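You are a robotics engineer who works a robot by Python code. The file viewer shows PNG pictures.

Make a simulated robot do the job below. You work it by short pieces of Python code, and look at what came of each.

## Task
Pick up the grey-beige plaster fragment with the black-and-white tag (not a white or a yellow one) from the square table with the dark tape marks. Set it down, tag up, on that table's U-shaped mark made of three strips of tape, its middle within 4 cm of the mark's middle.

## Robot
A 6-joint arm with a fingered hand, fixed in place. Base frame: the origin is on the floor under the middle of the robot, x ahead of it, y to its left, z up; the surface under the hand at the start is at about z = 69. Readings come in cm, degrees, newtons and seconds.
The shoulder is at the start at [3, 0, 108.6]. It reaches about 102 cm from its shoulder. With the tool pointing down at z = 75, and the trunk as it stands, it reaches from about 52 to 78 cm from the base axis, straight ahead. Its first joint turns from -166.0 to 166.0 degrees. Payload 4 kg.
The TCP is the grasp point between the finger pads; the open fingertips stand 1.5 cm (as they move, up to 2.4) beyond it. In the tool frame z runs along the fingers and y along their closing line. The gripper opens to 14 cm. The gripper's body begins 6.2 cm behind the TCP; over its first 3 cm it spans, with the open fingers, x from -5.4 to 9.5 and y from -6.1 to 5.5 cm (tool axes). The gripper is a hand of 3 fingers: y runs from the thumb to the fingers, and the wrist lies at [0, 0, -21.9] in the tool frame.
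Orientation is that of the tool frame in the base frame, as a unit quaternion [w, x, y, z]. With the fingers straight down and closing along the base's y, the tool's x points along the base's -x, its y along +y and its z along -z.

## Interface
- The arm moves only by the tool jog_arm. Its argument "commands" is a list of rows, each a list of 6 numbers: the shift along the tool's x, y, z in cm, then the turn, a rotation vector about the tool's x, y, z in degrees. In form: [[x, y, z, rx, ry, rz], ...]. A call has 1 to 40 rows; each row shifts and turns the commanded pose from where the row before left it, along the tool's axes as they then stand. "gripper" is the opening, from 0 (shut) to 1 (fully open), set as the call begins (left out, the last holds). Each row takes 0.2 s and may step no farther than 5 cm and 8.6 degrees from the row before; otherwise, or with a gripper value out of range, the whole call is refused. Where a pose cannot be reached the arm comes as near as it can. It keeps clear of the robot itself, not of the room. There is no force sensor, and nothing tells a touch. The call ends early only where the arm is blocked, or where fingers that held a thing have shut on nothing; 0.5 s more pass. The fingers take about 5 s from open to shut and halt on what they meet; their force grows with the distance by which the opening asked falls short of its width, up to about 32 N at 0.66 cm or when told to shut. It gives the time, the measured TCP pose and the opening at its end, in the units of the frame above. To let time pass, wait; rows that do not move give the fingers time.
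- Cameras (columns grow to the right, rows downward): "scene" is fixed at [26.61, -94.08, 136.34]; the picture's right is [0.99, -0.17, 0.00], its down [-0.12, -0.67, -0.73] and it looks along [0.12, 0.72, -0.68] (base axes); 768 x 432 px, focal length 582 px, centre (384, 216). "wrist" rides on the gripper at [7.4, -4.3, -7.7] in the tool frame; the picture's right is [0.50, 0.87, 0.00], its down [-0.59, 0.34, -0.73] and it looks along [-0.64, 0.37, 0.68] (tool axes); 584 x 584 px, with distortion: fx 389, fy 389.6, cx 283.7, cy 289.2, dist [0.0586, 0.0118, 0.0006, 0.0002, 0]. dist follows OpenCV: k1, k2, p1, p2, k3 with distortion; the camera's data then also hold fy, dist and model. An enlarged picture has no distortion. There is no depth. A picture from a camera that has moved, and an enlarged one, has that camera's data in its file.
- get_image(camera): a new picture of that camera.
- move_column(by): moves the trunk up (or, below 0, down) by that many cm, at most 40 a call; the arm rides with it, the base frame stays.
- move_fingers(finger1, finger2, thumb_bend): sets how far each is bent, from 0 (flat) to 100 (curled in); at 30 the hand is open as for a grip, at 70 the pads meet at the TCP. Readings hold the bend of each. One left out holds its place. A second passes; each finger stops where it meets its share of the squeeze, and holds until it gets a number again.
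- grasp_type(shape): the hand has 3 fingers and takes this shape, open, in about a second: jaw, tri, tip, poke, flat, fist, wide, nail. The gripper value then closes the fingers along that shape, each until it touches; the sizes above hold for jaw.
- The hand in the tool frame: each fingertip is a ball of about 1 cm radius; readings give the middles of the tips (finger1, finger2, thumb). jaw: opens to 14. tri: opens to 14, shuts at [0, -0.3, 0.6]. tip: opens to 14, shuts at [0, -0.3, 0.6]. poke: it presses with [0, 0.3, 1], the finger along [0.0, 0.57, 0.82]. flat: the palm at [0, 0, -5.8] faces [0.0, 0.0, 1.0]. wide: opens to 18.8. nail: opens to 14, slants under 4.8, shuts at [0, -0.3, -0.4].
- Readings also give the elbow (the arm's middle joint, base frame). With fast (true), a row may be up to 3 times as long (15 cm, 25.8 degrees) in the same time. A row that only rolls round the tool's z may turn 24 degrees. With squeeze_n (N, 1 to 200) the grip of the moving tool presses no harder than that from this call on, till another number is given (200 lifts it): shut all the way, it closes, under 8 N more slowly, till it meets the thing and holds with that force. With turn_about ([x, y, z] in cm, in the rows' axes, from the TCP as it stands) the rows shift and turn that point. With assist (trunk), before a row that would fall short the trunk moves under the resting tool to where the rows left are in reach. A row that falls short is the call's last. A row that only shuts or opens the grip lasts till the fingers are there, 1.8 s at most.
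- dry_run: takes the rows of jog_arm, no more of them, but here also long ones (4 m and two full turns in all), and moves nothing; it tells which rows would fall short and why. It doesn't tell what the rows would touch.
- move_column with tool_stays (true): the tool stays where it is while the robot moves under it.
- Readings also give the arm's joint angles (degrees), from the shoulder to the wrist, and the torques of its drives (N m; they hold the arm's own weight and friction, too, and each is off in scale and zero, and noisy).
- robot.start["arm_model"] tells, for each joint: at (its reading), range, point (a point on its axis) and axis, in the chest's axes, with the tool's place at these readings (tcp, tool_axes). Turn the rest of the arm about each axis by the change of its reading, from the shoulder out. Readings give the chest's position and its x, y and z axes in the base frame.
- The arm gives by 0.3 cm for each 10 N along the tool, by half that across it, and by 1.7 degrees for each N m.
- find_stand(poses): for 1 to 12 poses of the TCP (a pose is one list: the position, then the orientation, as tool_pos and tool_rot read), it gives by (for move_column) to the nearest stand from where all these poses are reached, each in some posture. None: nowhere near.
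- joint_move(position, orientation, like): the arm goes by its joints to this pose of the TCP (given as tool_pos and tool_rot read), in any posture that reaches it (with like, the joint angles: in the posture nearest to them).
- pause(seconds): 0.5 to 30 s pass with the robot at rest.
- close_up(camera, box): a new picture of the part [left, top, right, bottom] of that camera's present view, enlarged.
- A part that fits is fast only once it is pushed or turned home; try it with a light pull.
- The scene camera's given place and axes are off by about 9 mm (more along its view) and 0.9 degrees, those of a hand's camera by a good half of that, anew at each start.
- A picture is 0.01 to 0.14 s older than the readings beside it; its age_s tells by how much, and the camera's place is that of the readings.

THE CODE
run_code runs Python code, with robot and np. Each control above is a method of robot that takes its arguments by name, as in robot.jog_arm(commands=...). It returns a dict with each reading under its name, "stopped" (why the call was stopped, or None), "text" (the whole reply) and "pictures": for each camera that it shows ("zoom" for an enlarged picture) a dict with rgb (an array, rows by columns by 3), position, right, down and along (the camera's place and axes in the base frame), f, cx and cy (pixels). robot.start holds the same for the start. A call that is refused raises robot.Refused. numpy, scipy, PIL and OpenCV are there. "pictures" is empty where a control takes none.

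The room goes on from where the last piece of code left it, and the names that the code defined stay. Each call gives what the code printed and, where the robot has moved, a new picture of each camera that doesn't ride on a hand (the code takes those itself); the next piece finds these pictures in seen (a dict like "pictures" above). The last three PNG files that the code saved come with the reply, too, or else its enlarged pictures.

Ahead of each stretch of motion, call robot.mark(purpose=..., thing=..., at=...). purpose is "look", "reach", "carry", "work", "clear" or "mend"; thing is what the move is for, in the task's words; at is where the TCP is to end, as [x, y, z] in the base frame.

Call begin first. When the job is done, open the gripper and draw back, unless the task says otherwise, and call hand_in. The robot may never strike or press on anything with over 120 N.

Request:
begin()

```text
The code runs in /workdir/runs/start0.
clock: 0.0
tool_pos: [13.3, -46.1, 98.3]
tool_rot: [0.0, 0.0, 1.0, -0.001]
finger_gap: 14.0
shape: jaw
bend: [30.0, 30.0, 30.0]
fingertips: [[6.93, 3.95, 0.59], [-6.99, 4.0, 0.59], [0.1, -7.98, 0.54]]
joint angles: [77.2, 19.9, 0.0, 132.3, 0.0, 90.0, -167.2]
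joint torques: [0.9, -16.85, 0.25, -8.15, -0.06, -0.11, 0.07]
elbow: [5.72, -12.08, 142.72]
trunk travel left (down, up): [-8.5, 50.5]
chest position: [0.01, -0.02, 108.45]
chest axes: [[1.0, 0.0002, -0.0001], [-0.0002, 1.0, 0.0001], [0.0001, -0.0001, 1.0]]
at 0 s; pictures: scene
```

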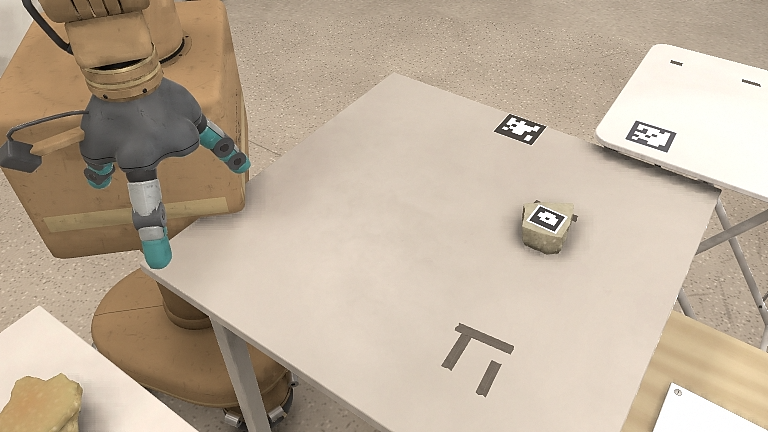

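```python
from PIL import Image
s=robot.start
print({k:v for k,v in s.items() if k not in('pictures','text')})
p=s['pictures']['scene']
print({k:v for k,v in p.items() if k!='rgb'})
z1=robot.close_up(camera='scene',box=[500,180,600,270])
z2=robot.close_up(camera='scene',box=[420,305,540,410])
w=robot.get_image(camera='wrist')
for n,z in (('z1',z1),('z2',z2),('w',w)):
    for k,q in z['pictures'].items():
        print(n,k,q['rgb'].shape,{a:b for a,b in q.items() if a!='rgb'})
        Image.fromarray(q['rgb']).save(n+'.png')
```

```text
{'stopped': None, 'clock': 0.0, 'tool_pos': [13.3, -46.1, 98.3], 'tool_rot': [0.0, 0.0, 1.0, -0.001], 'finger_gap': 14.0, 'shape': 'jaw', 'bend': [30.0, 30.0, 30.0], 'fingertips': [[6.93, 3.95, 0.59], [-6.99, 4.0, 0.59], [0.1, -7.98, 0.54]], 'joint angles': [77.2, 19.9, 0.0, 132.3, 0.0, 90.0, -167.2], 'joint torques': [0.9, -16.85, 0.25, -8.15, -0.06, -0.11, 0.07], 'elbow': [5.72, -12.08, 142.72], 'trunk travel left (down, up)': [-8.5, 50.5], 'chest position': [0.01, -0.02, 108.45], 'chest axes': [[1.0, 0.0002, -0.0001], [-0.0002, 1.0, 0.0001], [0.0001, -0.0001, 1.0]], 'arm_model': {'at': [77.24, 19.89, 0.0, 132.28, 0.01, 90.01, -167.24], 'range': [[-164.0, 164.0], [-52.0, 84.0], [0.0, 0.0], [28.0, 167.0], [-164.0, 164.0], [-115.0, 115.0], [-172.0, 172.0]], 'point': [[2.99, 0.01, -16.54], [2.99, 0.01, 0.02], [3.81, -3.61, 10.29], [5.73, -12.06, 34.25], [11.22, -36.31, 11.65], [13.43, -46.06, 11.65], [13.43, -46.06, 5.15]], 'axis': [[0.0001, -0.0001, -1.0], [0.0, 0.0, 0.0], [0.0, 0.0, 0.0], [0.0, 0.0, 0.0], [0.2209, -0.9753, 0.0001], [0.9753, 0.2209, 0.0001], [0.0001, 0.0001, -1.0]], 'slides': [False, False, False, False, False, False, False], 'tcp': [13.43, -46.06, -10.25], 'tool_axes': [[-1.0, 0.0, -0.0001], [0.0, 1.0, 0.0001], [0.0001,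 0.0001, -1.0]]}}
{'position': array([ 26.61, -94.08, 136.34]), 'right': array([ 0.9854, -0.1703,  0.    ]), 'down': array([-0.1166, -0.6746, -0.7289]), 'along': array([ 0.1242,  0.7183, -0.6846]), 'f': 581.7, 'cx': 384.0, 'cy': 216.0, 'age_s': 0.07}
z1 zoom (432, 768, 3) {'position': array([ 26.61, -94.08, 136.34]), 'right': array([ 0.9854, -0.1703,  0.    ]), 'down': array([-0.1166, -0.6746, -0.7289]), 'along': array([ 0.1242,  0.7183, -0.6846]), 'f': 2792.2, 'cx': -412.8, 'cy': 172.8, 'age_s': 0.07}
z2 zoom (432, 768, 3) {'position': array([ 26.61, -94.08, 136.34]), 'right': array([ 0.9854, -0.1703,  0.    ]), 'down': array([-0.1166, -0.6746, -0.7289]), 'along': array([ 0.1242,  0.7183, -0.6846]), 'f': 2393.3, 'cx': -11.0, 'cy': -366.2, 'age_s': 0.07}
w wrist (584, 584, 3) {'position': array([  6.11, -50.4 , 105.97]), 'right': array([-4.988e-01,  8.667e-01, -3.000e-04]), 'down': array([0.5884, 0.3388, 0.7341]), 'along': array([ 0.6364,  0.366 , -0.679 ]), 'f': 389.0, 'cx': 283.7, 'cy': 289.2, 'fy': 389.6, 'dist': array([0.0586, 0.0118, 0.0006, 0.0002, 0.    ]), 'model': 'radial', 'age_s': 0.045}
at 0 s; pictures: z1.png, z2.png, w.png
```

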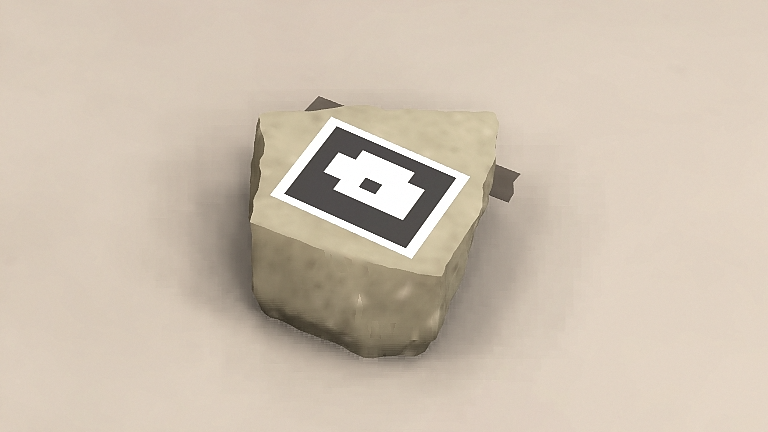

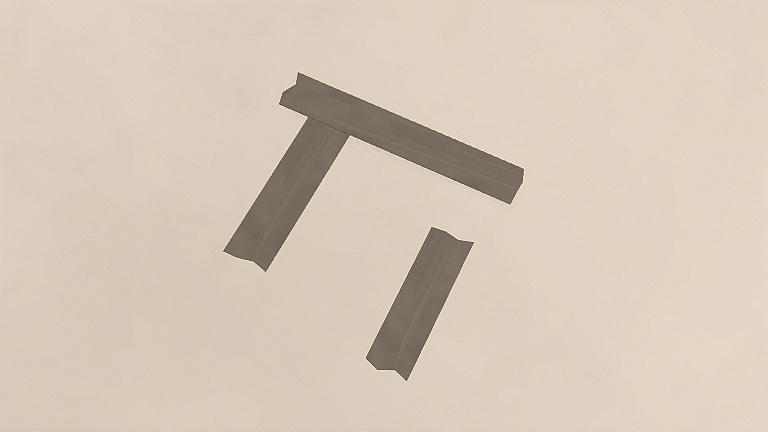

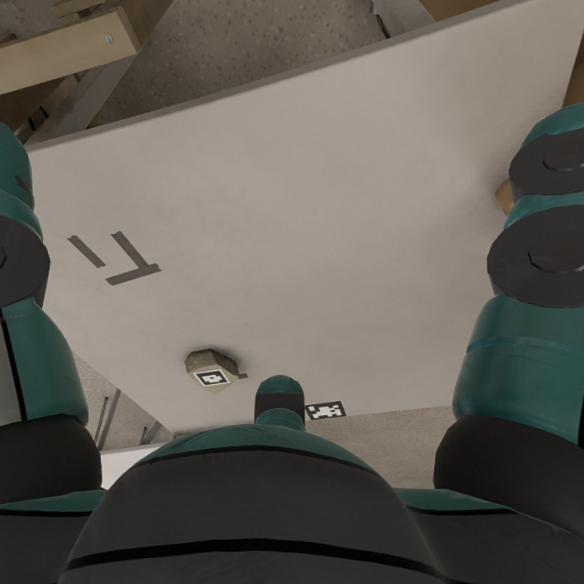

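```python
z3=robot.close_up(camera='wrist',box=[165,325,265,415])
z4=robot.close_up(camera='wrist',box=[55,205,175,305])
z5=robot.close_up(camera='wrist',box=[280,370,380,450])
for n,z in (('z3',z3),('z4',z4),('z5',z5)):
    for k,q in z['pictures'].items():
        print(n,k,q['rgb'].shape,{a:b for a,b in q.items() if a!='rgb'})
        Image.fromarray(q['rgb']).save(n+'.png')
```

```text
z3 zoom (584, 584, 3) {'position': array([  6.11, -50.4 , 105.97]), 'right': array([-4.988e-01,  8.667e-01, -3.000e-04]), 'down': array([0.5884, 0.3388, 0.7341]), 'along': array([ 0.6364,  0.366 , -0.679 ]), 'f': 2284.3, 'cx': 692.8, 'cy': -178.7, 'age_s': 0.045}
z4 zoom (584, 584, 3) {'position': array([  6.11, -50.4 , 105.97]), 'right': array([-4.988e-01,  8.667e-01, -3.000e-04]), 'down': array([0.5884, 0.3388, 0.7341]), 'along': array([ 0.6364,  0.366 , -0.679 ]), 'f': 1957.0, 'cx': 1127.1, 'cy': 462.7, 'age_s': 0.045}
z5 zoom (584, 584, 3) {'position': array([  6.11, -50.4 , 105.97]), 'right': array([-4.988e-01,  8.667e-01, -3.000e-04]), 'down': array([0.5884, 0.3388, 0.7341]), 'along': array([ 0.6364,  0.366 , -0.679 ]), 'f': 2286.1, 'cx': 21.6, 'cy': -410.1, 'age_s': 0.045}
at 0 s; pictures: z3.png, z4.png, z5.png
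```

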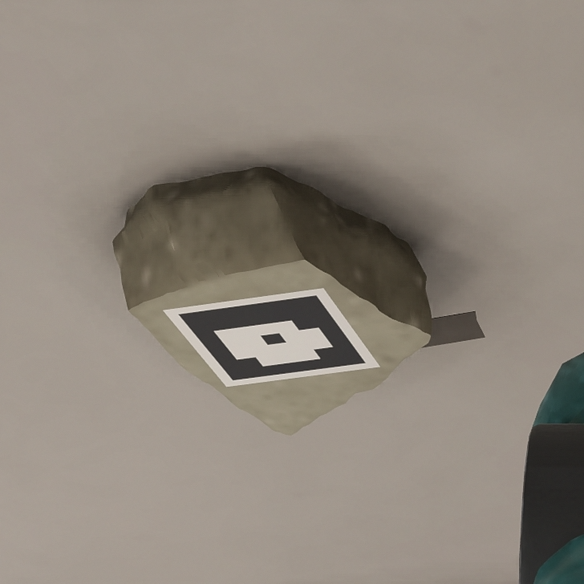

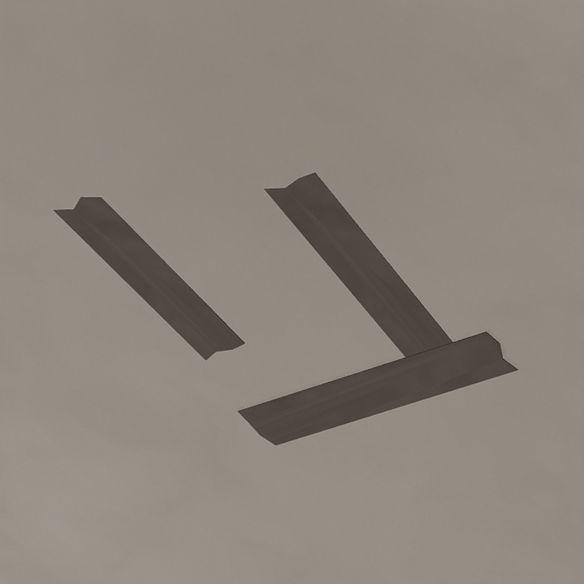

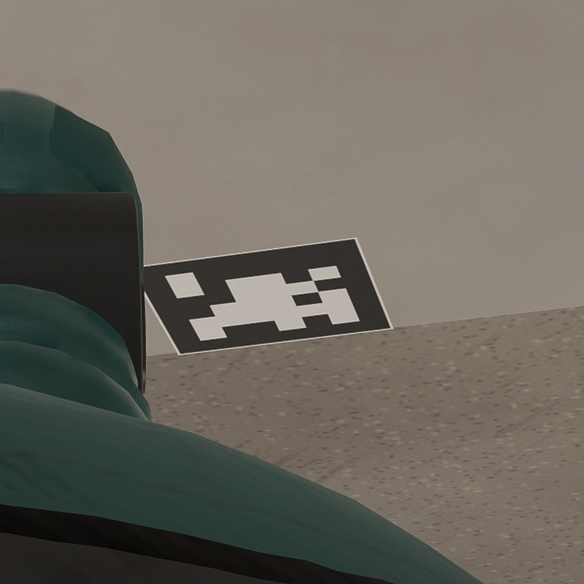

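```python
def cam(z): 
    return list(z['pictures'].values())[0]
def ray(c,u,v):
    d=np.array(c['along'])+np.array(c['right'])*(u-c['cx'])/c['f']+np.array(c['down'])*(v-c['cy'])/c.get('fy',c['f'])
    return np.array(c['position'],float),d/np.linalg.norm(d)
def tri(rs):
    A=np.zeros((3,3));b=np.zeros(3)
    for o,d in rs:
        M=np.eye(3)-np.outer(d,d);A+=M;b+=M@o
    X=np.linalg.solve(A,b)
    return X,[np.linalg.norm(np.cross(X-o,d)) for o,d in rs]
def onz(c,u,v,z):
    o,d=ray(c,u,v);return o+d*(z-o[2])/d[2]
np.set_printoptions(precision=2,suppress=True)
Us=[(298,72),(279,104),(524,169),(511,204),(223,251),(266,271),(432,227),(474,242),(366,358),(407,380)]
Uw=[(518,370),(487,332),(276,445),(238,411),(316,173),(264,189),(245,343),(206,359),(101,198),(54,210)]
for a,b in zip(Us,Uw):
    X,e=tri([ray(cam(z2),*a),ray(cam(z4),*b)]);print('U',X,np.array(e))
Ts=[(331,117),(470,177),(412,258),(271,194),(250,221),(443,276),(497,113),(259,114),(319,96)]
Tw=[(380,367),(228,387),(163,309),(324,289),(304,260),(129,309),(290,435),(431,340),(485,337)]
for a,b in zip(Ts,Tw):
    X,e=tri([ray(cam(z1),*a),ray(cam(z3),*b)]);print('T',X,np.array(e))
```

```text
U [ 45.83 -46.38  68.6 ] [0.25 0.25]
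U [ 44.86 -47.52  68.57] [0.28 0.28]
U [ 52.34 -51.34  68.34] [0.27 0.27]
U [ 51.49 -52.55  68.31] [0.28 0.28]
U [ 41.68 -52.7   68.5 ] [0.38 0.38]
U [ 42.86 -53.66  68.48] [0.36 0.36]
U [ 48.65 -52.95  68.35] [0.31 0.31]
U [ 49.83 -53.72  68.31] [0.3 0.3]
U [ 45.23 -57.11  68.35] [0.4 0.4]
U [ 46.28 -58.05  68.31] [0.38 0.38]
T [ 64.2  -27.78  71.46] [0.12 0.12]
T [ 67.88 -31.23  71.28] [0.08 0.08]
T [ 64.45 -34.59  71.31] [0.06 0.06]
T [ 60.84 -31.06  71.48] [0.06 0.06]
T [ 59.72 -32.15  71.46] [0.06 0.06]
T [ 65.24 -35.38  71.13] [0.05 0.05]
T [ 70.17 -28.24  71.12] [0.14 0.14]
T [ 61.78 -27.24  71.56] [0.07 0.07]
T [ 65.89 -23.62  68.46] [0.18 0.18]
at 0 s; pictures: none, as the robot has not moved
```

```python
import cv2
from scipy.spatial.transform import Rotation as Rot
def ortho(c,z,x0,y0,half,n=600):
    xs=x0+np.linspace(-half,half,n);ys=y0-np.linspace(-half,half,n)
    X,Y=np.meshgrid(xs,ys);P=np.stack([X,Y,np.full_like(X,z)],-1)-np.array(c['position'])
    a=P@c['along'];u=c['cx']+c['f']*(P@c['right'])/a;v=c['cy']+c['f']*(P@c['down'])/a
    return cv2.remap(c['rgb'],u.astype('f4'),v.astype('f4'),cv2.INTER_LINEAR)
im=np.vstack([np.hstack([ortho(cam(z1),z,64.5,-31,9,450),ortho(cam(z3),z,64.5,-31,9,450)]) for z in (71.35,68.4)])
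Image.fromarray(im).save('o.png')
for uv in [(252,290),(262,312),(300,328),(362,357),(420,354),(436,335)]: print('sb',onz(cam(z1),*uv,68.4))
for uv in [(152,185),(200,178),(262,166),(330,200),(390,232),(420,260)]: print('wb',onz(cam(z3),*uv,68.4))
def Rq(q): return Rot.from_quat([q[1],q[2],q[3],q[0]])
def Ryaw(a):
    a=np.radians(a);y=np.array([np.cos(a),np.sin(a),0]);z=np.array([0,0,-1.]);return Rot.from_matrix(np.column_stack([np.cross(y,z),y,z]))
def rows_for(p0,R0,poses):
    rows=[];p=np.array(p0,float);R=R0
    for pp,RR in poses:
        rows.append(list(R.inv().apply(np.array(pp)-p))+list(np.degrees((R.inv()*RR).as_rotvec())))
        p=np.array(pp,float);R=RR
    return [[float(x) for x in r] for r in rows]
r=robot.dry_run(commands=rows_for(s['tool_pos'],Rq(s['tool_rot']),[([65,-31.2,83],Ryaw(38)),([65,-31.2,71.3],Ryaw(38)),([65,-31.2,78],Ryaw(38)),([47.5,-52.5,78],Ryaw(20)),([47.5,-52.5,71.3],Ryaw(20)),([47.5,-52.5,88],Ryaw(20))]))
print(r['text'])
```

```text
sb [ 60.23 -32.39  68.4 ]
sb [ 60.21 -33.44  68.4 ]
sb [ 61.21 -34.37  68.4 ]
sb [ 62.77 -35.98  68.4 ]
sb [ 64.72 -36.18  68.4 ]
sb [ 65.58 -35.45  68.4 ]
wb [ 62.81 -36.04  68.4 ]
wb [ 61.76 -34.96  68.4 ]
wb [ 60.28 -33.63  68.4 ]
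wb [ 60.93 -31.22  68.4 ]
wb [ 61.63 -28.97  68.4 ]
wb [ 62.6  -27.52  68.4 ]
every row is in reach
fingertips at the last pose, as now bent (base frame): [[49.0, -44.5, 87.4], [53.8, -57.7, 87.4], [40.1, -55.2, 87.4]]
at 0 s; pictures: scene, o.png
```

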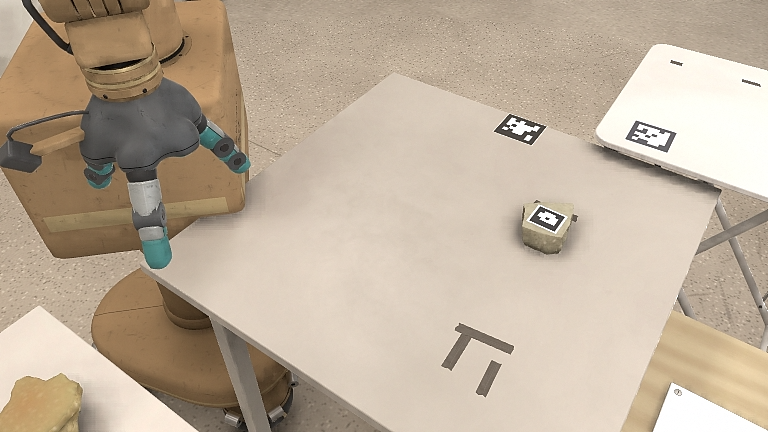

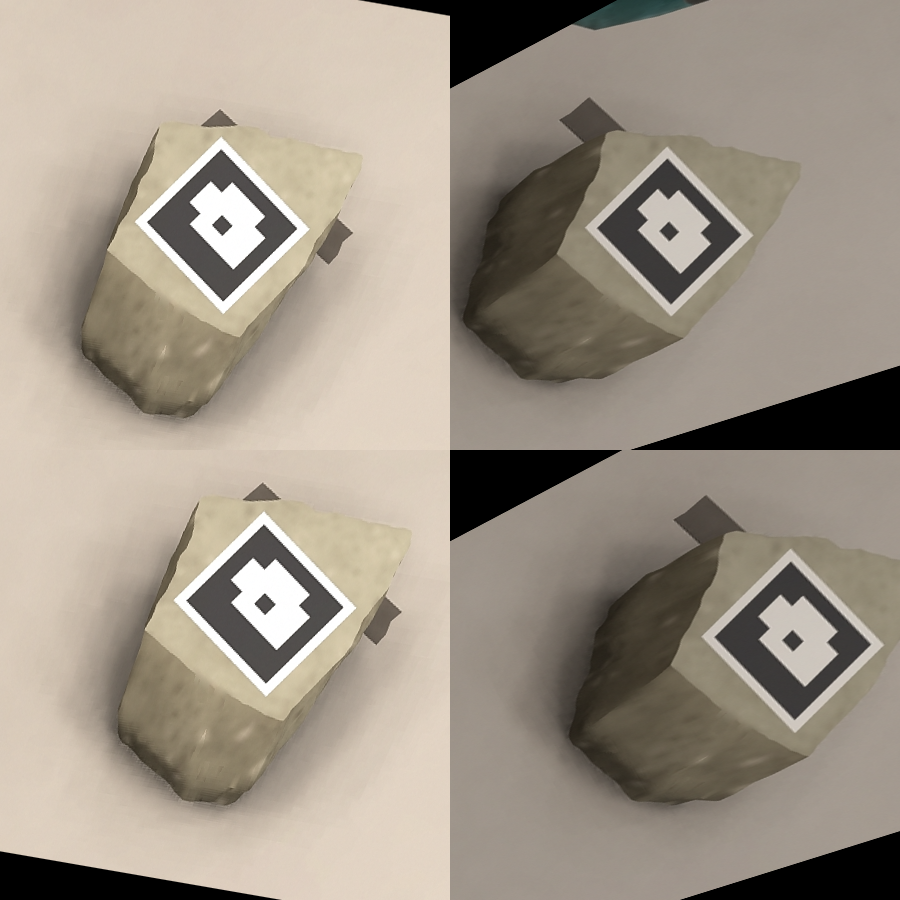

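```python
from scipy.spatial.transform import Slerp
def ease(n):
    t=np.arange(1,n+1)/n;return (1-np.cos(np.pi*t))/2
def line(p0,R0,p1,R1,n):
    sl=Slerp([0,1],Rot.concatenate([R0,R1]))
    return [(np.array(p0)+(np.array(p1)-np.array(p0))*t,sl(min(1,t))) for t in ease(n)]
cp=np.array(s['tool_pos']);cR=Rq(s['tool_rot'])
tp=np.array([65,-31.2,81.]);tR=Ryaw(38)
rows=rows_for(cp,cR,line(cp,cR,tp,tR,20))
print(max(np.linalg.norm(r[:3]) for r in rows))
d=robot.dry_run(commands=rows);print(d['text'])
if 'every row is in reach' in d['text']:
    robot.mark(purpose='reach',thing='grey-beige plaster fragment with the black-and-white tag',at=[65,-31.2,71.4])
    r=robot.jog_arm(commands=rows);print(r['text'])
    cp,cR=tp,tR
    w2=robot.get_image(camera='wrist');Image.fromarray(cam(w2)['rgb']).save('w2.png')
```

```text
4.42061627795243
every row is in reach
fingertips at the last pose, as now bent (base frame): [[64.0, -23.2, 80.5], [72.6, -34.2, 80.4], [58.9, -36.1, 80.4]]
clock: 4.4
tool_pos: [65.27, -31.01, 81.02]
tool_rot: [-0.002, 0.436, 0.9, -0.002]
finger_gap: 14.0
shape: jaw
bend: [30.0, 30.0, 30.0]
fingertips: [[6.93, 3.95, 0.59], [-6.99, 4.0, 0.59], [0.1, -7.98, 0.54]]
joint angles: [26.5, 65.5, 0.0, 128.0, -0.1, 90.2, -64.7]
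joint torques: [1.43, -29.8, 0.04, -8.68, -0.07, 0.03, -0.08]
elbow: [32.73, -14.67, 123.8]
joints allow a turn about the tool's z of: [230.0, -100.0]
trunk travel left (down, up): [-8.5, 50.5]
chest position: [0.04, -0.02, 108.45]
chest axes: [[1.0, 0.0, -0.0004], [0.0, 1.0, 0.0001], [0.0004, -0.0001, 1.0]]
at 4 s; pictures: scene, w2.png
```

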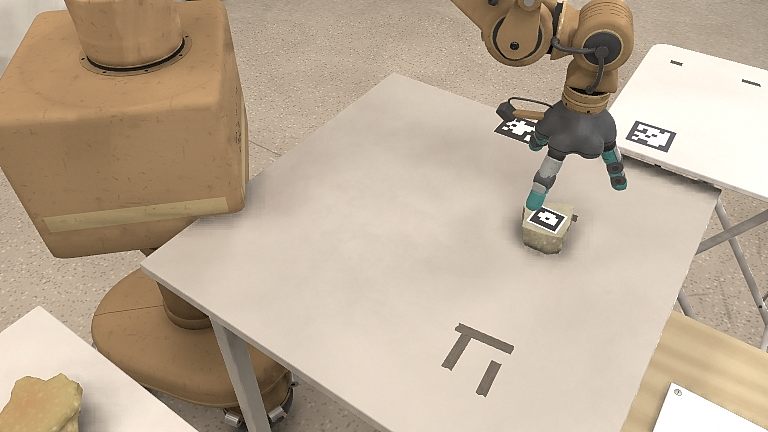

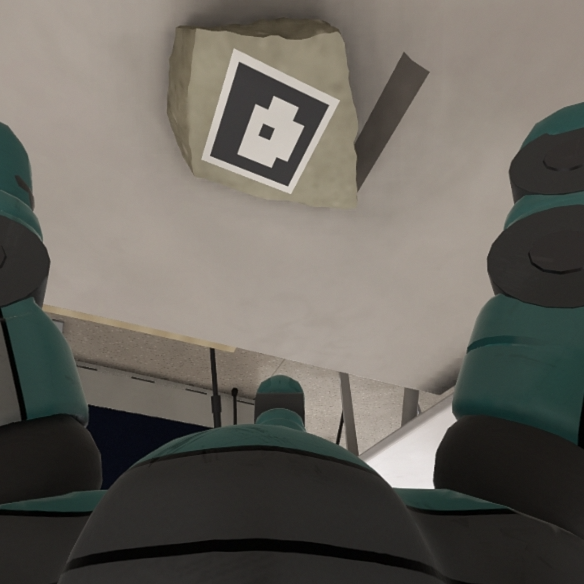

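```python
z6=robot.close_up(camera='wrist',box=[150,0,440,290])
Image.fromarray(cam(z6)['rgb']).save('z6.png')
print({a:b for a,b in cam(z6).items() if a!='rgb'})
z7=robot.close_up(camera='scene',box=[480,110,660,260])
Image.fromarray(cam(z7)['rgb']).save('z7.png')
```

```text
{'position': array([ 57.34, -27.99,  88.85]), 'right': array([ 0.37,  0.93, -0.  ]), 'down': array([ 0.63, -0.25,  0.73]), 'along': array([ 0.68, -0.27, -0.68]), 'f': 789.9, 'cx': 269.5, 'cy': 575.1, 'age_s': 0.024}
at 4 s; pictures: z6.png, z7.png
```

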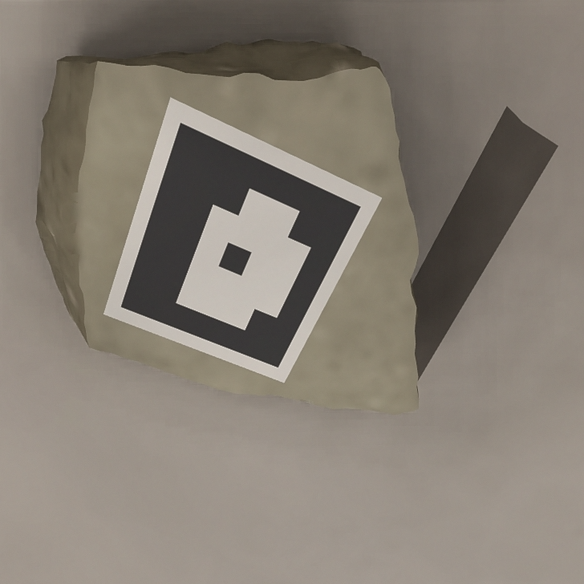

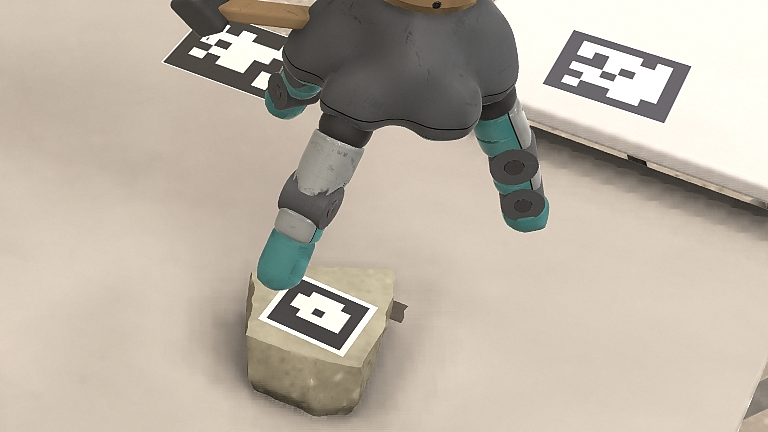

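```python
from scipy.optimize import least_squares
Tw2=[(382,198),(285,383),(103,314),(171,97),(97,62),(88,346),(419,409),(381,68),(558,146)]
for a,b,c in zip(Ts,Tw,Tw2):
    X,e=tri([ray(cam(z1),*a),ray(cam(z3),*b),ray(cam(z6),*c)]);X2,e2=tri([ray(cam(z3),*b),ray(cam(z6),*c)]);print(X,np.array(e),X2,np.array(e2))
def proj(c,X,d):
    M=np.array([c['right'],c['down'],c['along']]);q=M@(X-np.array(c['position']))
    q=Rot.from_rotvec(np.radians(d[3:])).apply(q-d[:3])
    return np.array([c['cx']+c['f']*q[0]/q[2],c['cy']+c['f']*q[1]/q[2]])
obs=[];X0=[];ontable=[]
for a,b in zip(Us,Uw):
    i=len(X0);X0.append(tri([ray(cam(z2),*a),ray(cam(z4),*b)])[0]);ontable.append(i)
    obs+=[(i,cam(z2),0,a),(i,cam(z4),1,b)]
for k,(a,b,c) in enumerate(zip(Ts,Tw,Tw2)):
    i=len(X0);X0.append(tri([ray(cam(z1),*a),ray(cam(z3),*b)])[0])
    if k==8: ontable.append(i)
    obs+=[(i,cam(z1),0,a),(i,cam(z3),1,b),(i,cam(z6),2,c)]
i=len(X0);X0.append(X0[-1].copy());ontable.append(i);obs+=[(i,cam(z3),1,(476,311)),(i,cam(z6),2,(507,106))]
tips=np.array(r['tool_pos'])+Rq(r['tool_rot']).apply(np.array(r['fingertips']))
print(tips,[proj(cam(z7),t,np.zeros(6)) for t in tips])
def res(x):
    ds,dw,e1,e2,zt=x[:6],x[6:12],x[12:18],x[18:24],x[24];P=x[25:].reshape(-1,3)
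    o=[ds/np.array([.5,.5,.8,.55,.55,.55]),dw/np.array([.3,.3,.4,.3,.3,.3]),e1/.08,e2/.08,(P[ontable,2]-zt)/.03]
    for i,c,k,uv in obs:
        o.append((proj(c,P[i],[ds,dw+e1,dw+e2][k])-uv)/(3 if 14<=i<=17 else 1.2))
    return np.concatenate(o)
x0=np.concatenate([np.zeros(24),[68.4],np.ravel(X0)])
sol=least_squares(res,x0);x=sol.x
sd=np.sqrt(np.diag(np.linalg.inv(sol.jac.T@sol.jac)))
print(sol.cost,x[:24].reshape(4,6),x[24],sd[24]);P=x[25:].reshape(-1,3);print(np.hstack([P,sd[25:].reshape(-1,3)]))
```

```text
[ 64.2  -28.06  71.68] [0.19 0.31 0.42] [ 64.49 -28.07  71.35] [0.33 0.33]
[ 67.7  -31.59  71.66] [0.07 0.36 0.38] [ 67.84 -31.61  71.51] [0.36 0.36]
[ 64.35 -34.88  71.64] [0.08 0.33 0.39] [ 64.47 -34.92  71.53] [0.36 0.36]
[ 60.87 -31.31  71.67] [0.17 0.29 0.42] [ 61.04 -31.36  71.49] [0.34 0.34]
[ 59.82 -32.36  71.59] [0.2  0.27 0.44] [ 60.01 -32.41  71.42] [0.33 0.33]
[ 65.05 -35.71  71.52] [0.03 0.35 0.36] [ 65.09 -35.73  71.47] [0.36 0.36]
[ 69.9  -28.65  71.51] [0.15 0.37 0.35] [ 70.08 -28.67  71.28] [0.34 0.34]
[ 61.9  -27.43  71.65] [0.22 0.25 0.42] [ 62.17 -27.44  71.37] [0.3 0.3]
[ 65.9  -23.91  68.63] [0.26 0.31 0.42] [ 66.3  -23.85  68.13] [0.29 0.29]
[[ 64.07 -23.12  80.42]
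 [ 72.74 -34.02  80.4 ]
 [ 58.94 -35.88  80.52]] [array([291.3 , 100.56]), array([525.29, 206.92]), array([285.88, 258.5 ])]
8.580173350004195 [[ 0.4  -0.44  1.77  0.27 -0.13 -0.12]
 [-0.09 -0.19 -0.51  0.34  0.17 -0.13]
 [-0.01  0.   -0.04  0.03  0.02 -0.01]
 [ 0.   -0.01  0.01 -0.01 -0.01 -0.  ]] 69.00558039647345 0.3532975860562685
[[ 45.99 -46.59  69.01   0.21   0.21   0.35]
 [ 45.02 -47.72  69.     0.21   0.21   0.35]
 [ 52.24 -51.59  69.01   0.21   0.19   0.35]
 [ 51.38 -52.79  69.     0.21   0.19   0.35]
 [ 41.81 -52.85  69.     0.21   0.19   0.35]
 [ 42.96 -53.83  69.01   0.2    0.19   0.35]
 [ 48.61 -53.17  69.     0.21   0.19   0.35]
 [ 49.75 -53.94  69.     0.21   0.19   0.35]
 [ 45.22 -57.26  69.01   0.2    0.18   0.35]
 [ 46.22 -58.2   69.01   0.2    0.18   0.35]
 [ 64.09 -28.31  71.99   0.26   0.28   0.35]
 [ 67.57 -31.84  71.96   0.25   0.27   0.35]
 [ 64.21 -35.13  71.96   0.24   0.26   0.34]
 [ 60.75 -31.54  72.     0.24   0.27   0.34]
 [ 59.72 -32.58  71.92   0.24   0.26   0.35]
 [ 64.89 -35.96  71.84   0.25   0.26   0.35]
 [ 69.77 -28.91  71.81   0.28   0.29   0.36]
 [ 61.79 -27.68  72.     0.26   0.29   0.36]
 [ 65.76 -24.21  69.01   0.27   0.3    0.35]
 [ 64.45 -25.17  69.     0.27   0.3    0.35]]
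at 4 s; pictures: none, as the robot has not moved
```

```python
ds,dw=x[:6],x[6:12]
def fix(c,d):
    M=np.array([c['right'],c['down'],c['along']]);M2=Rot.from_rotvec(np.radians(d[3:])).as_matrix()@M
    o=dict(c);o['position']=np.array(c['position'])+M.T@d[:3];o['right'],o['down'],o['along']=M2;return o
c1,c3,c6=fix(cam(z1),ds),fix(cam(z3),dw+x[12:18]),fix(cam(z6),dw+x[18:24])
for a,b in [((358,298),(172,243)),((402,293),(146,273)),((362,357),(152,185)),((260,310),(264,167))]:
    print(tri([ray(c1,*a),ray(c3,*b)]))
ims=[]
for z in (71.95,69.0):
    im=ortho(c6,z,64.5,-31.5,9,600).copy()
    f=lambda p:(int(300+(p[0]-64.5)*600/18),int(300-(p[1]+31.5)*600/18))
    for uv in [(262,312),(300,328),(362,357),(420,354),(436,335)]: cv2.circle(im,f(onz(c1,*uv,69)),3,(255,0,0),-1)
    for uv in [(152,185),(200,178),(262,166),(330,200),(390,232),(420,260)]: cv2.circle(im,f(onz(c3,*uv,69)),3,(0,0,255),-1)
    c=np.array([64.7,-31.7])
    for a in (218,338,98):
        u=np.array([np.cos(np.radians(a)),np.sin(np.radians(a))]);cv2.line(im,f(c),f(c+8*u),(0,255,0),1);cv2.circle(im,f(c+7*u),33,(0,255,0),1)
    ims.append(im)
Image.fromarray(np.hstack(ims)).save('o.png')
U=P[:10,:2];print(cv2.minAreaRect(U.astype('f4')))
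```

```text
(array([ 62.37, -35.67,  70.94]), [np.float64(0.061034354655793335), np.float64(0.06103435465578109)])
(array([ 63.68, -35.95,  71.28]), [np.float64(0.01775131649533535), np.float64(0.01775131649532683)])
(array([ 62.54, -36.54,  69.11]), [np.float64(0.020199369227106887), np.float64(0.020199369227116945)])
(array([ 59.97, -34.05,  69.18]), [np.float64(0.04394889526718417), np.float64(0.04394889526718845)])
((46.33935546875, -52.58281326293945), (8.92059326171875, 8.128517150878906), 51.3182258605957)
at 4 s; pictures: o.png
```

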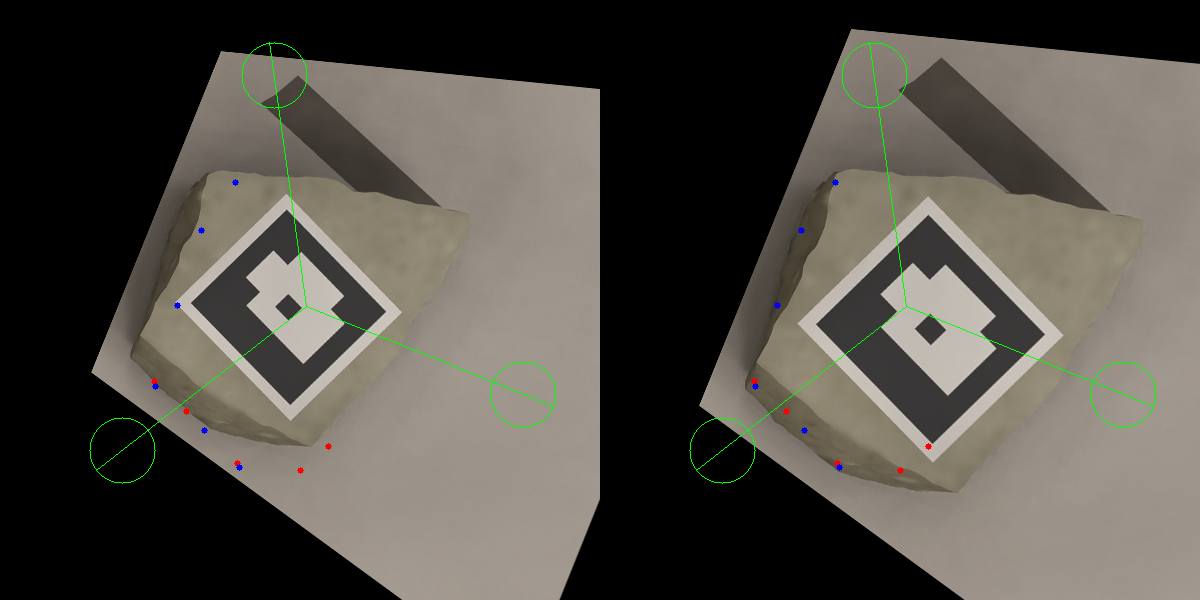

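```python
cp=np.array(r['tool_pos']);tp=np.array([64.45,-31.7,71.9])
robot.mark(purpose='reach',thing='grey-beige plaster fragment with the black-and-white tag',at=tp.tolist())
r=robot.jog_arm(commands=rows_for(cp,cR,line(cp,cR,tp,cR,7)),gripper=0.87,squeeze_n=16);print(r['text'])
cp=tp
w3=robot.get_image(camera='wrist');Image.fromarray(cam(w3)['rgb']).save('w3.png')
z7=robot.close_up(camera='scene',box=[470,160,630,280]);Image.fromarray(cam(z7)['rgb']).save('z7.png')
```

```text
clock: 6.2
tool_pos: [64.4, -31.82, 71.93]
tool_rot: [-0.001, 0.436, 0.9, -0.001]
finger_gap: 12.06
shape: jaw
bend: [35.0, 35.0, 35.0]
fingertips: [[6.21, 3.64, 0.57], [-6.22, 3.59, 0.55], [-0.03, -7.15, 0.64]]
joint angles: [27.3, 75.7, 0.0, 134.8, -0.1, 90.1, -65.6]
joint torques: [1.24, -30.56, 0.01, -8.26, -0.12, 0.05, 0.0]
elbow: [34.13, -15.91, 117.36]
joints allow a turn about the tool's z of: [230.0, -100.0]
trunk travel left (down, up): [-8.5, 50.5]
chest position: [0.04, -0.02, 108.45]
chest axes: [[1.0, 0.0, -0.0003], [0.0, 1.0, 0.0001], [0.0003, -0.0001, 1.0]]
at 6 s; pictures: scene, w3.png, z7.png
```

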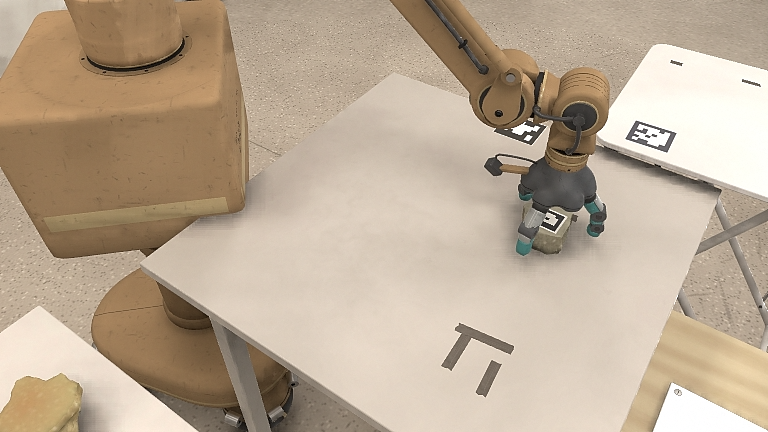

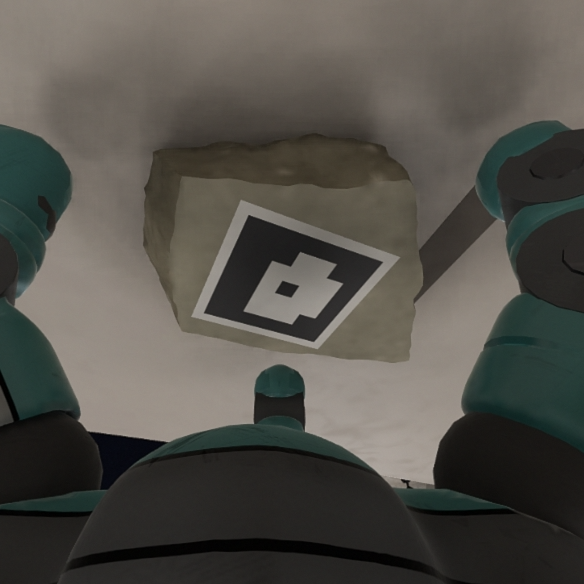

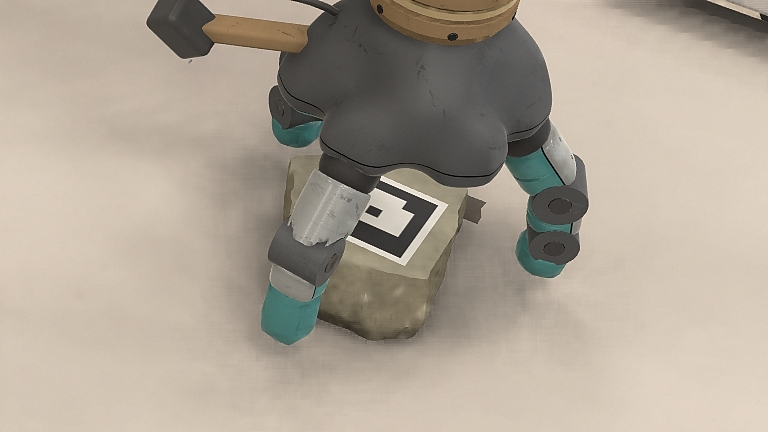

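```python
z8=robot.close_up(camera='wrist',box=[125,95,445,415]);Image.fromarray(cam(z8)['rgb']).save('z8.png')
c8=fix(cam(z8),dw)
g=cv2.cvtColor(c8['rgb'],cv2.COLOR_RGB2GRAY)
pr=np.array([proj(c8,p,np.zeros(6)) for p in P[10:14]]);print(pr)
cw=cam(w3)
K=np.array([[cw['f'],0,cw['cx']],[0,cw['fy'],cw['cy']],[0,0,1]])
und=cv2.undistortPoints(np.array([[(399,258),(317,349),(191,316),(241,200)]],'f8'),K,np.array(cw['dist'])).reshape(-1,2)
uv=(und*c8['f']+[c8['cx'],c8['cy']]).astype('f4');print(uv)
uv=cv2.cornerSubPix(g,uv.reshape(-1,1,2),(4,4),(-1,-1),(3,30,.01)).reshape(-1,2);print(uv)
for k in range(4): obs.append((10+k,cam(z8),3,uv[k]))
def res2(x):
    ds,dw,e1,e2,zt=x[:6],x[6:12],x[12:18],x[18:24],x[24];P=x[25:-6].reshape(-1,3);e3=x[-6:]
    o=[ds/np.array([.5,.5,.8,.55,.55,.55]),dw/np.array([.3,.3,.4,.3,.3,.3]),e1/.08,e2/.08,e3/.08,(P[ontable,2]-zt)/.03]
    for i,c,k,uv in obs:
        o.append((proj(c,P[i],[ds,dw+e1,dw+e2,dw+e3][k])-uv)/(3 if 14<=i<=17 else 1.2))
    for t,uv in zip(tips,[(289,98),(526,208),(282,263)]): o.append((proj(cz7,t,ds)-uv)/4)
    return np.concatenate(o)
cz7=cam(robot.close_up(camera='scene',box=[480,110,660,260]))
sol=least_squares(res2,np.concatenate([x,np.zeros(6)]));x2=sol.x
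sd=np.sqrt(np.diag(np.linalg.inv(sol.jac.T@sol.jac)))
print(sol.cost,x2[:24].reshape(4,6),x2[-6:],x2[24],sd[24]);P2=x2[25:-6].reshape(-1,3);print(P2)
```

```text
[[506.49 307.38]
 [355.34 472.13]
 [121.81 413.12]
 [215.98 203.78]]
[[501.14 296.03]
 [350.98 463.08]
 [119.35 402.35]
 [211.22 189.49]]
[[502.98 294.21]
 [351.38 462.97]
 [119.34 402.77]
 [210.67 188.51]]
10.93133897164419 [[ 0.42 -0.58  1.67  0.26 -0.1  -0.13]
 [ 0.09 -0.04 -0.6   0.29  0.2  -0.14]
 [-0.01 -0.   -0.04  0.04  0.02 -0.01]
 [-0.01 -0.08  0.   -0.03 -0.    0.  ]] [ 0.03  0.08  0.01  0.01 -0.01 -0.  ] 69.06322706662009 0.2414966439142991
[[ 46.01 -46.46  69.07]
 [ 45.03 -47.6   69.06]
 [ 52.26 -51.48  69.07]
 [ 51.4  -52.68  69.06]
 [ 41.82 -52.74  69.06]
 [ 42.96 -53.71  69.07]
 [ 48.62 -53.05  69.06]
 [ 49.76 -53.83  69.06]
 [ 45.23 -57.15  69.07]
 [ 46.23 -58.1   69.06]
 [ 64.13 -28.15  72.05]
 [ 67.6  -31.71  72.04]
 [ 64.25 -34.98  72.02]
 [ 60.77 -31.4   72.07]
 [ 59.74 -32.44  71.99]
 [ 64.92 -35.82  71.92]
 [ 69.82 -28.76  71.87]
 [ 61.82 -27.52  72.06]
 [ 65.8  -24.04  69.07]
 [ 64.49 -25.01  69.06]]
at 6 s; pictures: z8.png
```

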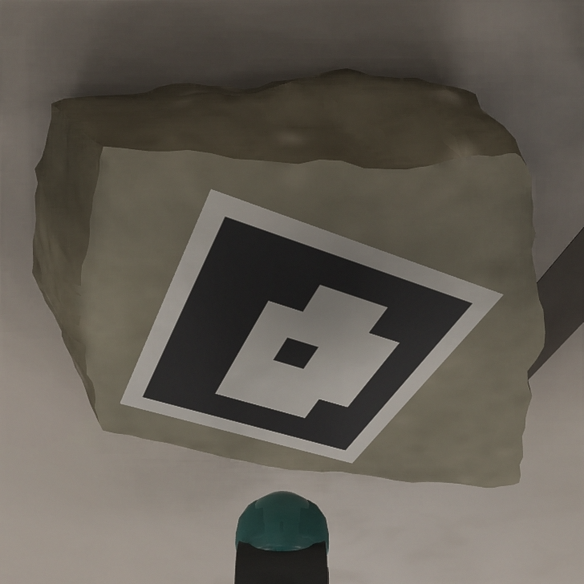

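```python
cp=np.array(r['tool_pos']);tp=np.array([64.4,-31.72,71.2])
robot.mark(purpose='reach',thing='grey-beige plaster fragment with the black-and-white tag',at=tp.tolist())
r=robot.jog_arm(commands=rows_for(cp,cR,line(cp,cR,tp,cR,2))+[[0]*6]*10,gripper=0,squeeze_n=16);print(r['text'])
cp=tp
w4=robot.get_image(camera='wrist');Image.fromarray(cam(w4)['rgb']).save('w4.png')
z7=robot.close_up(camera='scene',box=[470,160,630,280]);Image.fromarray(cam(z7)['rgb']).save('z7.png')
```

```text
clock: 8.8
tool_pos: [64.31, -31.8, 71.0]
tool_rot: [-0.001, 0.436, 0.9, -0.002]
finger_gap: 7.62
shape: jaw
bend: [48.0, 52.0, 47.0]
fingertips: [[4.31, 2.41, 0.5], [-3.76, 2.11, 0.5], [-0.05, -5.15, 0.51]]
joint angles: [27.2, 76.6, 0.0, 135.3, -0.2, 90.1, -65.5]
joint torques: [0.37, -30.06, -0.16, -8.07, -0.01, 0.1, 0.02]
elbow: [34.36, -16.26, 117.19]
joints allow a turn about the tool's z of: [230.0, -100.0]
trunk travel left (down, up): [-8.5, 50.5]
chest position: [0.04, -0.02, 108.45]
chest axes: [[1.0, 0.0, -0.0003], [0.0, 1.0, 0.0001], [0.0003, -0.0001, 1.0]]
at 9 s; pictures: scene, w4.png, z7.png
```

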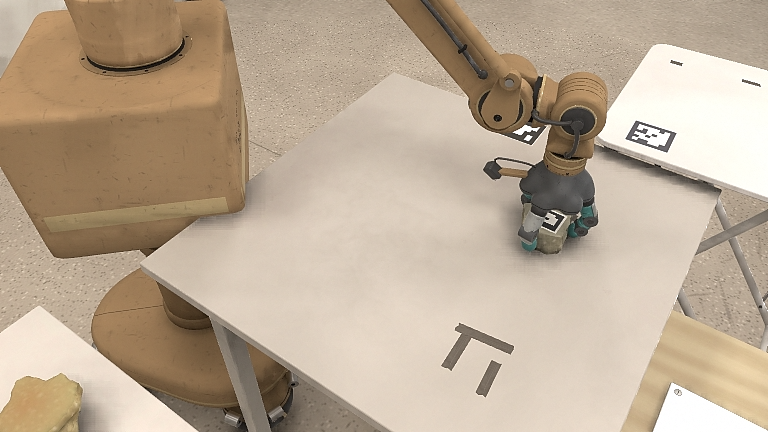

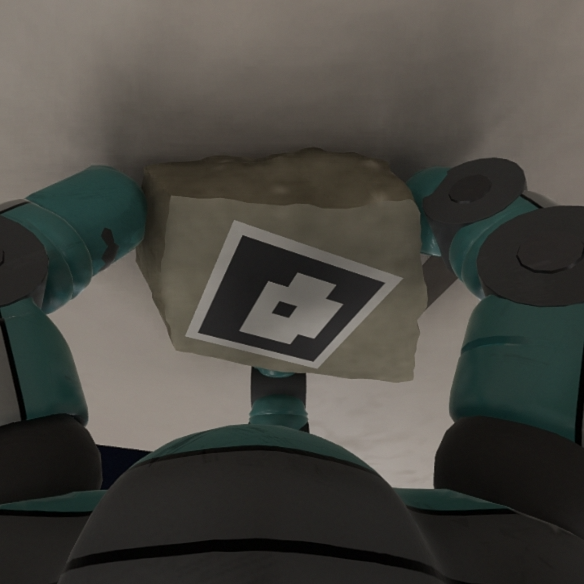

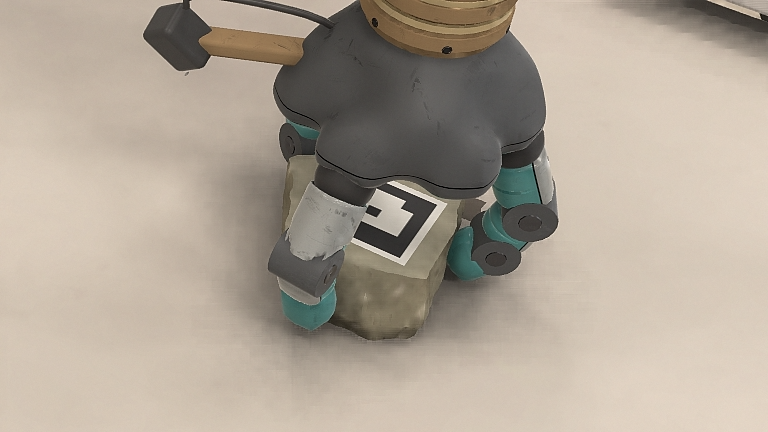

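```python
grasp_z=71.1
robot.mark(purpose='carry',thing='grey-beige plaster fragment to the U-shaped tape mark',at=[46.6,-52.45,71.1])
cp=np.array([64.35,-31.76,grasp_z])
def bez(ctrl,n):
    out=[]
    for t in ease(n):
        q=np.array(ctrl,float)
        while len(q)>1: q=q[:-1]*(1-t)+q[1:]*t
        out.append(q[0])
    return out
tp=cp+[-1.3,-1.5,5.5]
r=robot.jog_arm(commands=rows_for(cp,cR,[(p,cR) for p in bez([cp,cp+[0,0,4],tp],6)]));print(r['text'])
cp=tp
w5=robot.get_image(camera='wrist');Image.fromarray(cam(w5)['rgb']).save('w5.png')
z7=robot.close_up(camera='scene',box=[470,150,630,270]);Image.fromarray(cam(z7)['rgb']).save('z7.png')
```

```text
clock: 10.2
tool_pos: [63.22, -32.88, 76.37]
tool_rot: [-0.001, 0.435, 0.9, -0.001]
finger_gap: 5.07
shape: jaw
bend: [57.0, 60.0, 54.0]
fingertips: [[2.89, 1.73, 0.41], [-2.55, 1.48, 0.56], [-0.03, -3.75, 0.55]]
joint angles: [28.7, 69.6, 0.0, 133.0, -0.1, 90.1, -67.0]
joint torques: [1.14, -29.2, 0.08, -8.29, -0.12, 0.04, -0.05]
elbow: [32.85, -16.27, 121.3]
joints allow a turn about the tool's z of: [240.0, -100.0]
trunk travel left (down, up): [-8.5, 50.5]
chest position: [0.02, -0.02, 108.45]
chest axes: [[1.0, 0.0, -0.0001], [0.0, 1.0, 0.0001], [0.0001, -0.0001, 1.0]]
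stopped in row 6: the held thing left the tool; the commanded pose is now the measured one
at 11 s; pictures: scene, w5.png, z7.png
```

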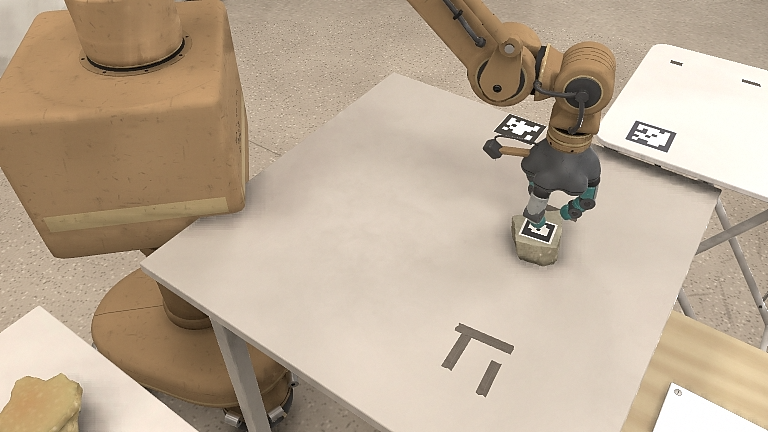

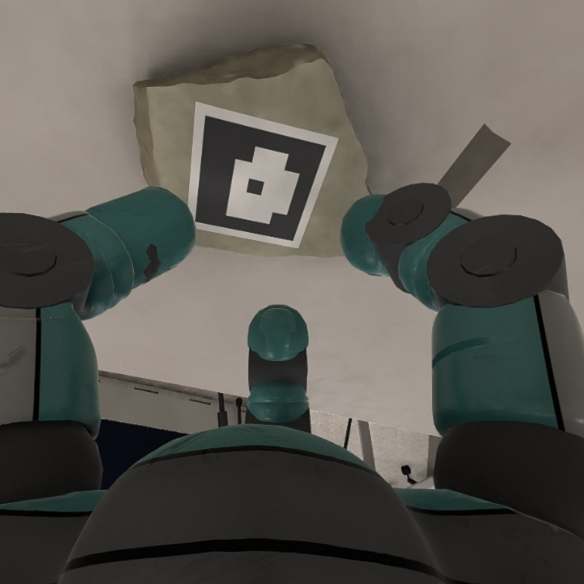

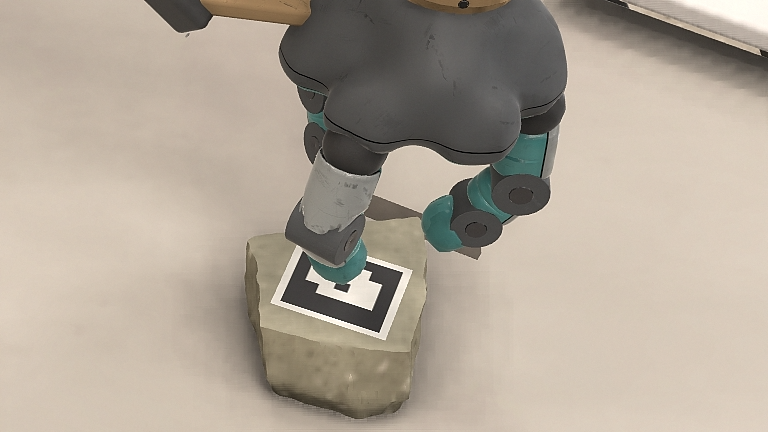

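```python
z9=robot.close_up(camera='wrist',box=[110,15,400,305]);Image.fromarray(cam(z9)['rgb']).save('z9.png')
z10=robot.close_up(camera='scene',box=[495,200,585,275]);Image.fromarray(cam(z10)['rgb']).save('z10.png')
print(z9['text']);print({a:b for a,b in cam(z9).items() if a!='rgb'})
im=cam(w4)['rgb'].astype(float);im=np.clip((im/255)**0.7*1.3*255,0,255).astype('u1')
Image.fromarray(im[100:450,40:560]).resize((1040,700),Image.LANCZOS).save('w4b.png')
```

```text
2.03 times; it has an f, cx and cy of its own
{'position': array([ 55.2 , -29.77,  84.11]), 'right': array([ 0.37,  0.93, -0.  ]), 'down': array([ 0.63, -0.25,  0.73]), 'along': array([ 0.68, -0.27, -0.68]), 'f': 790.6, 'cx': 348.8, 'cy': 546.2, 'age_s': 0.045}
at 12 s; pictures: z9.png, z10.png, w4b.png
```

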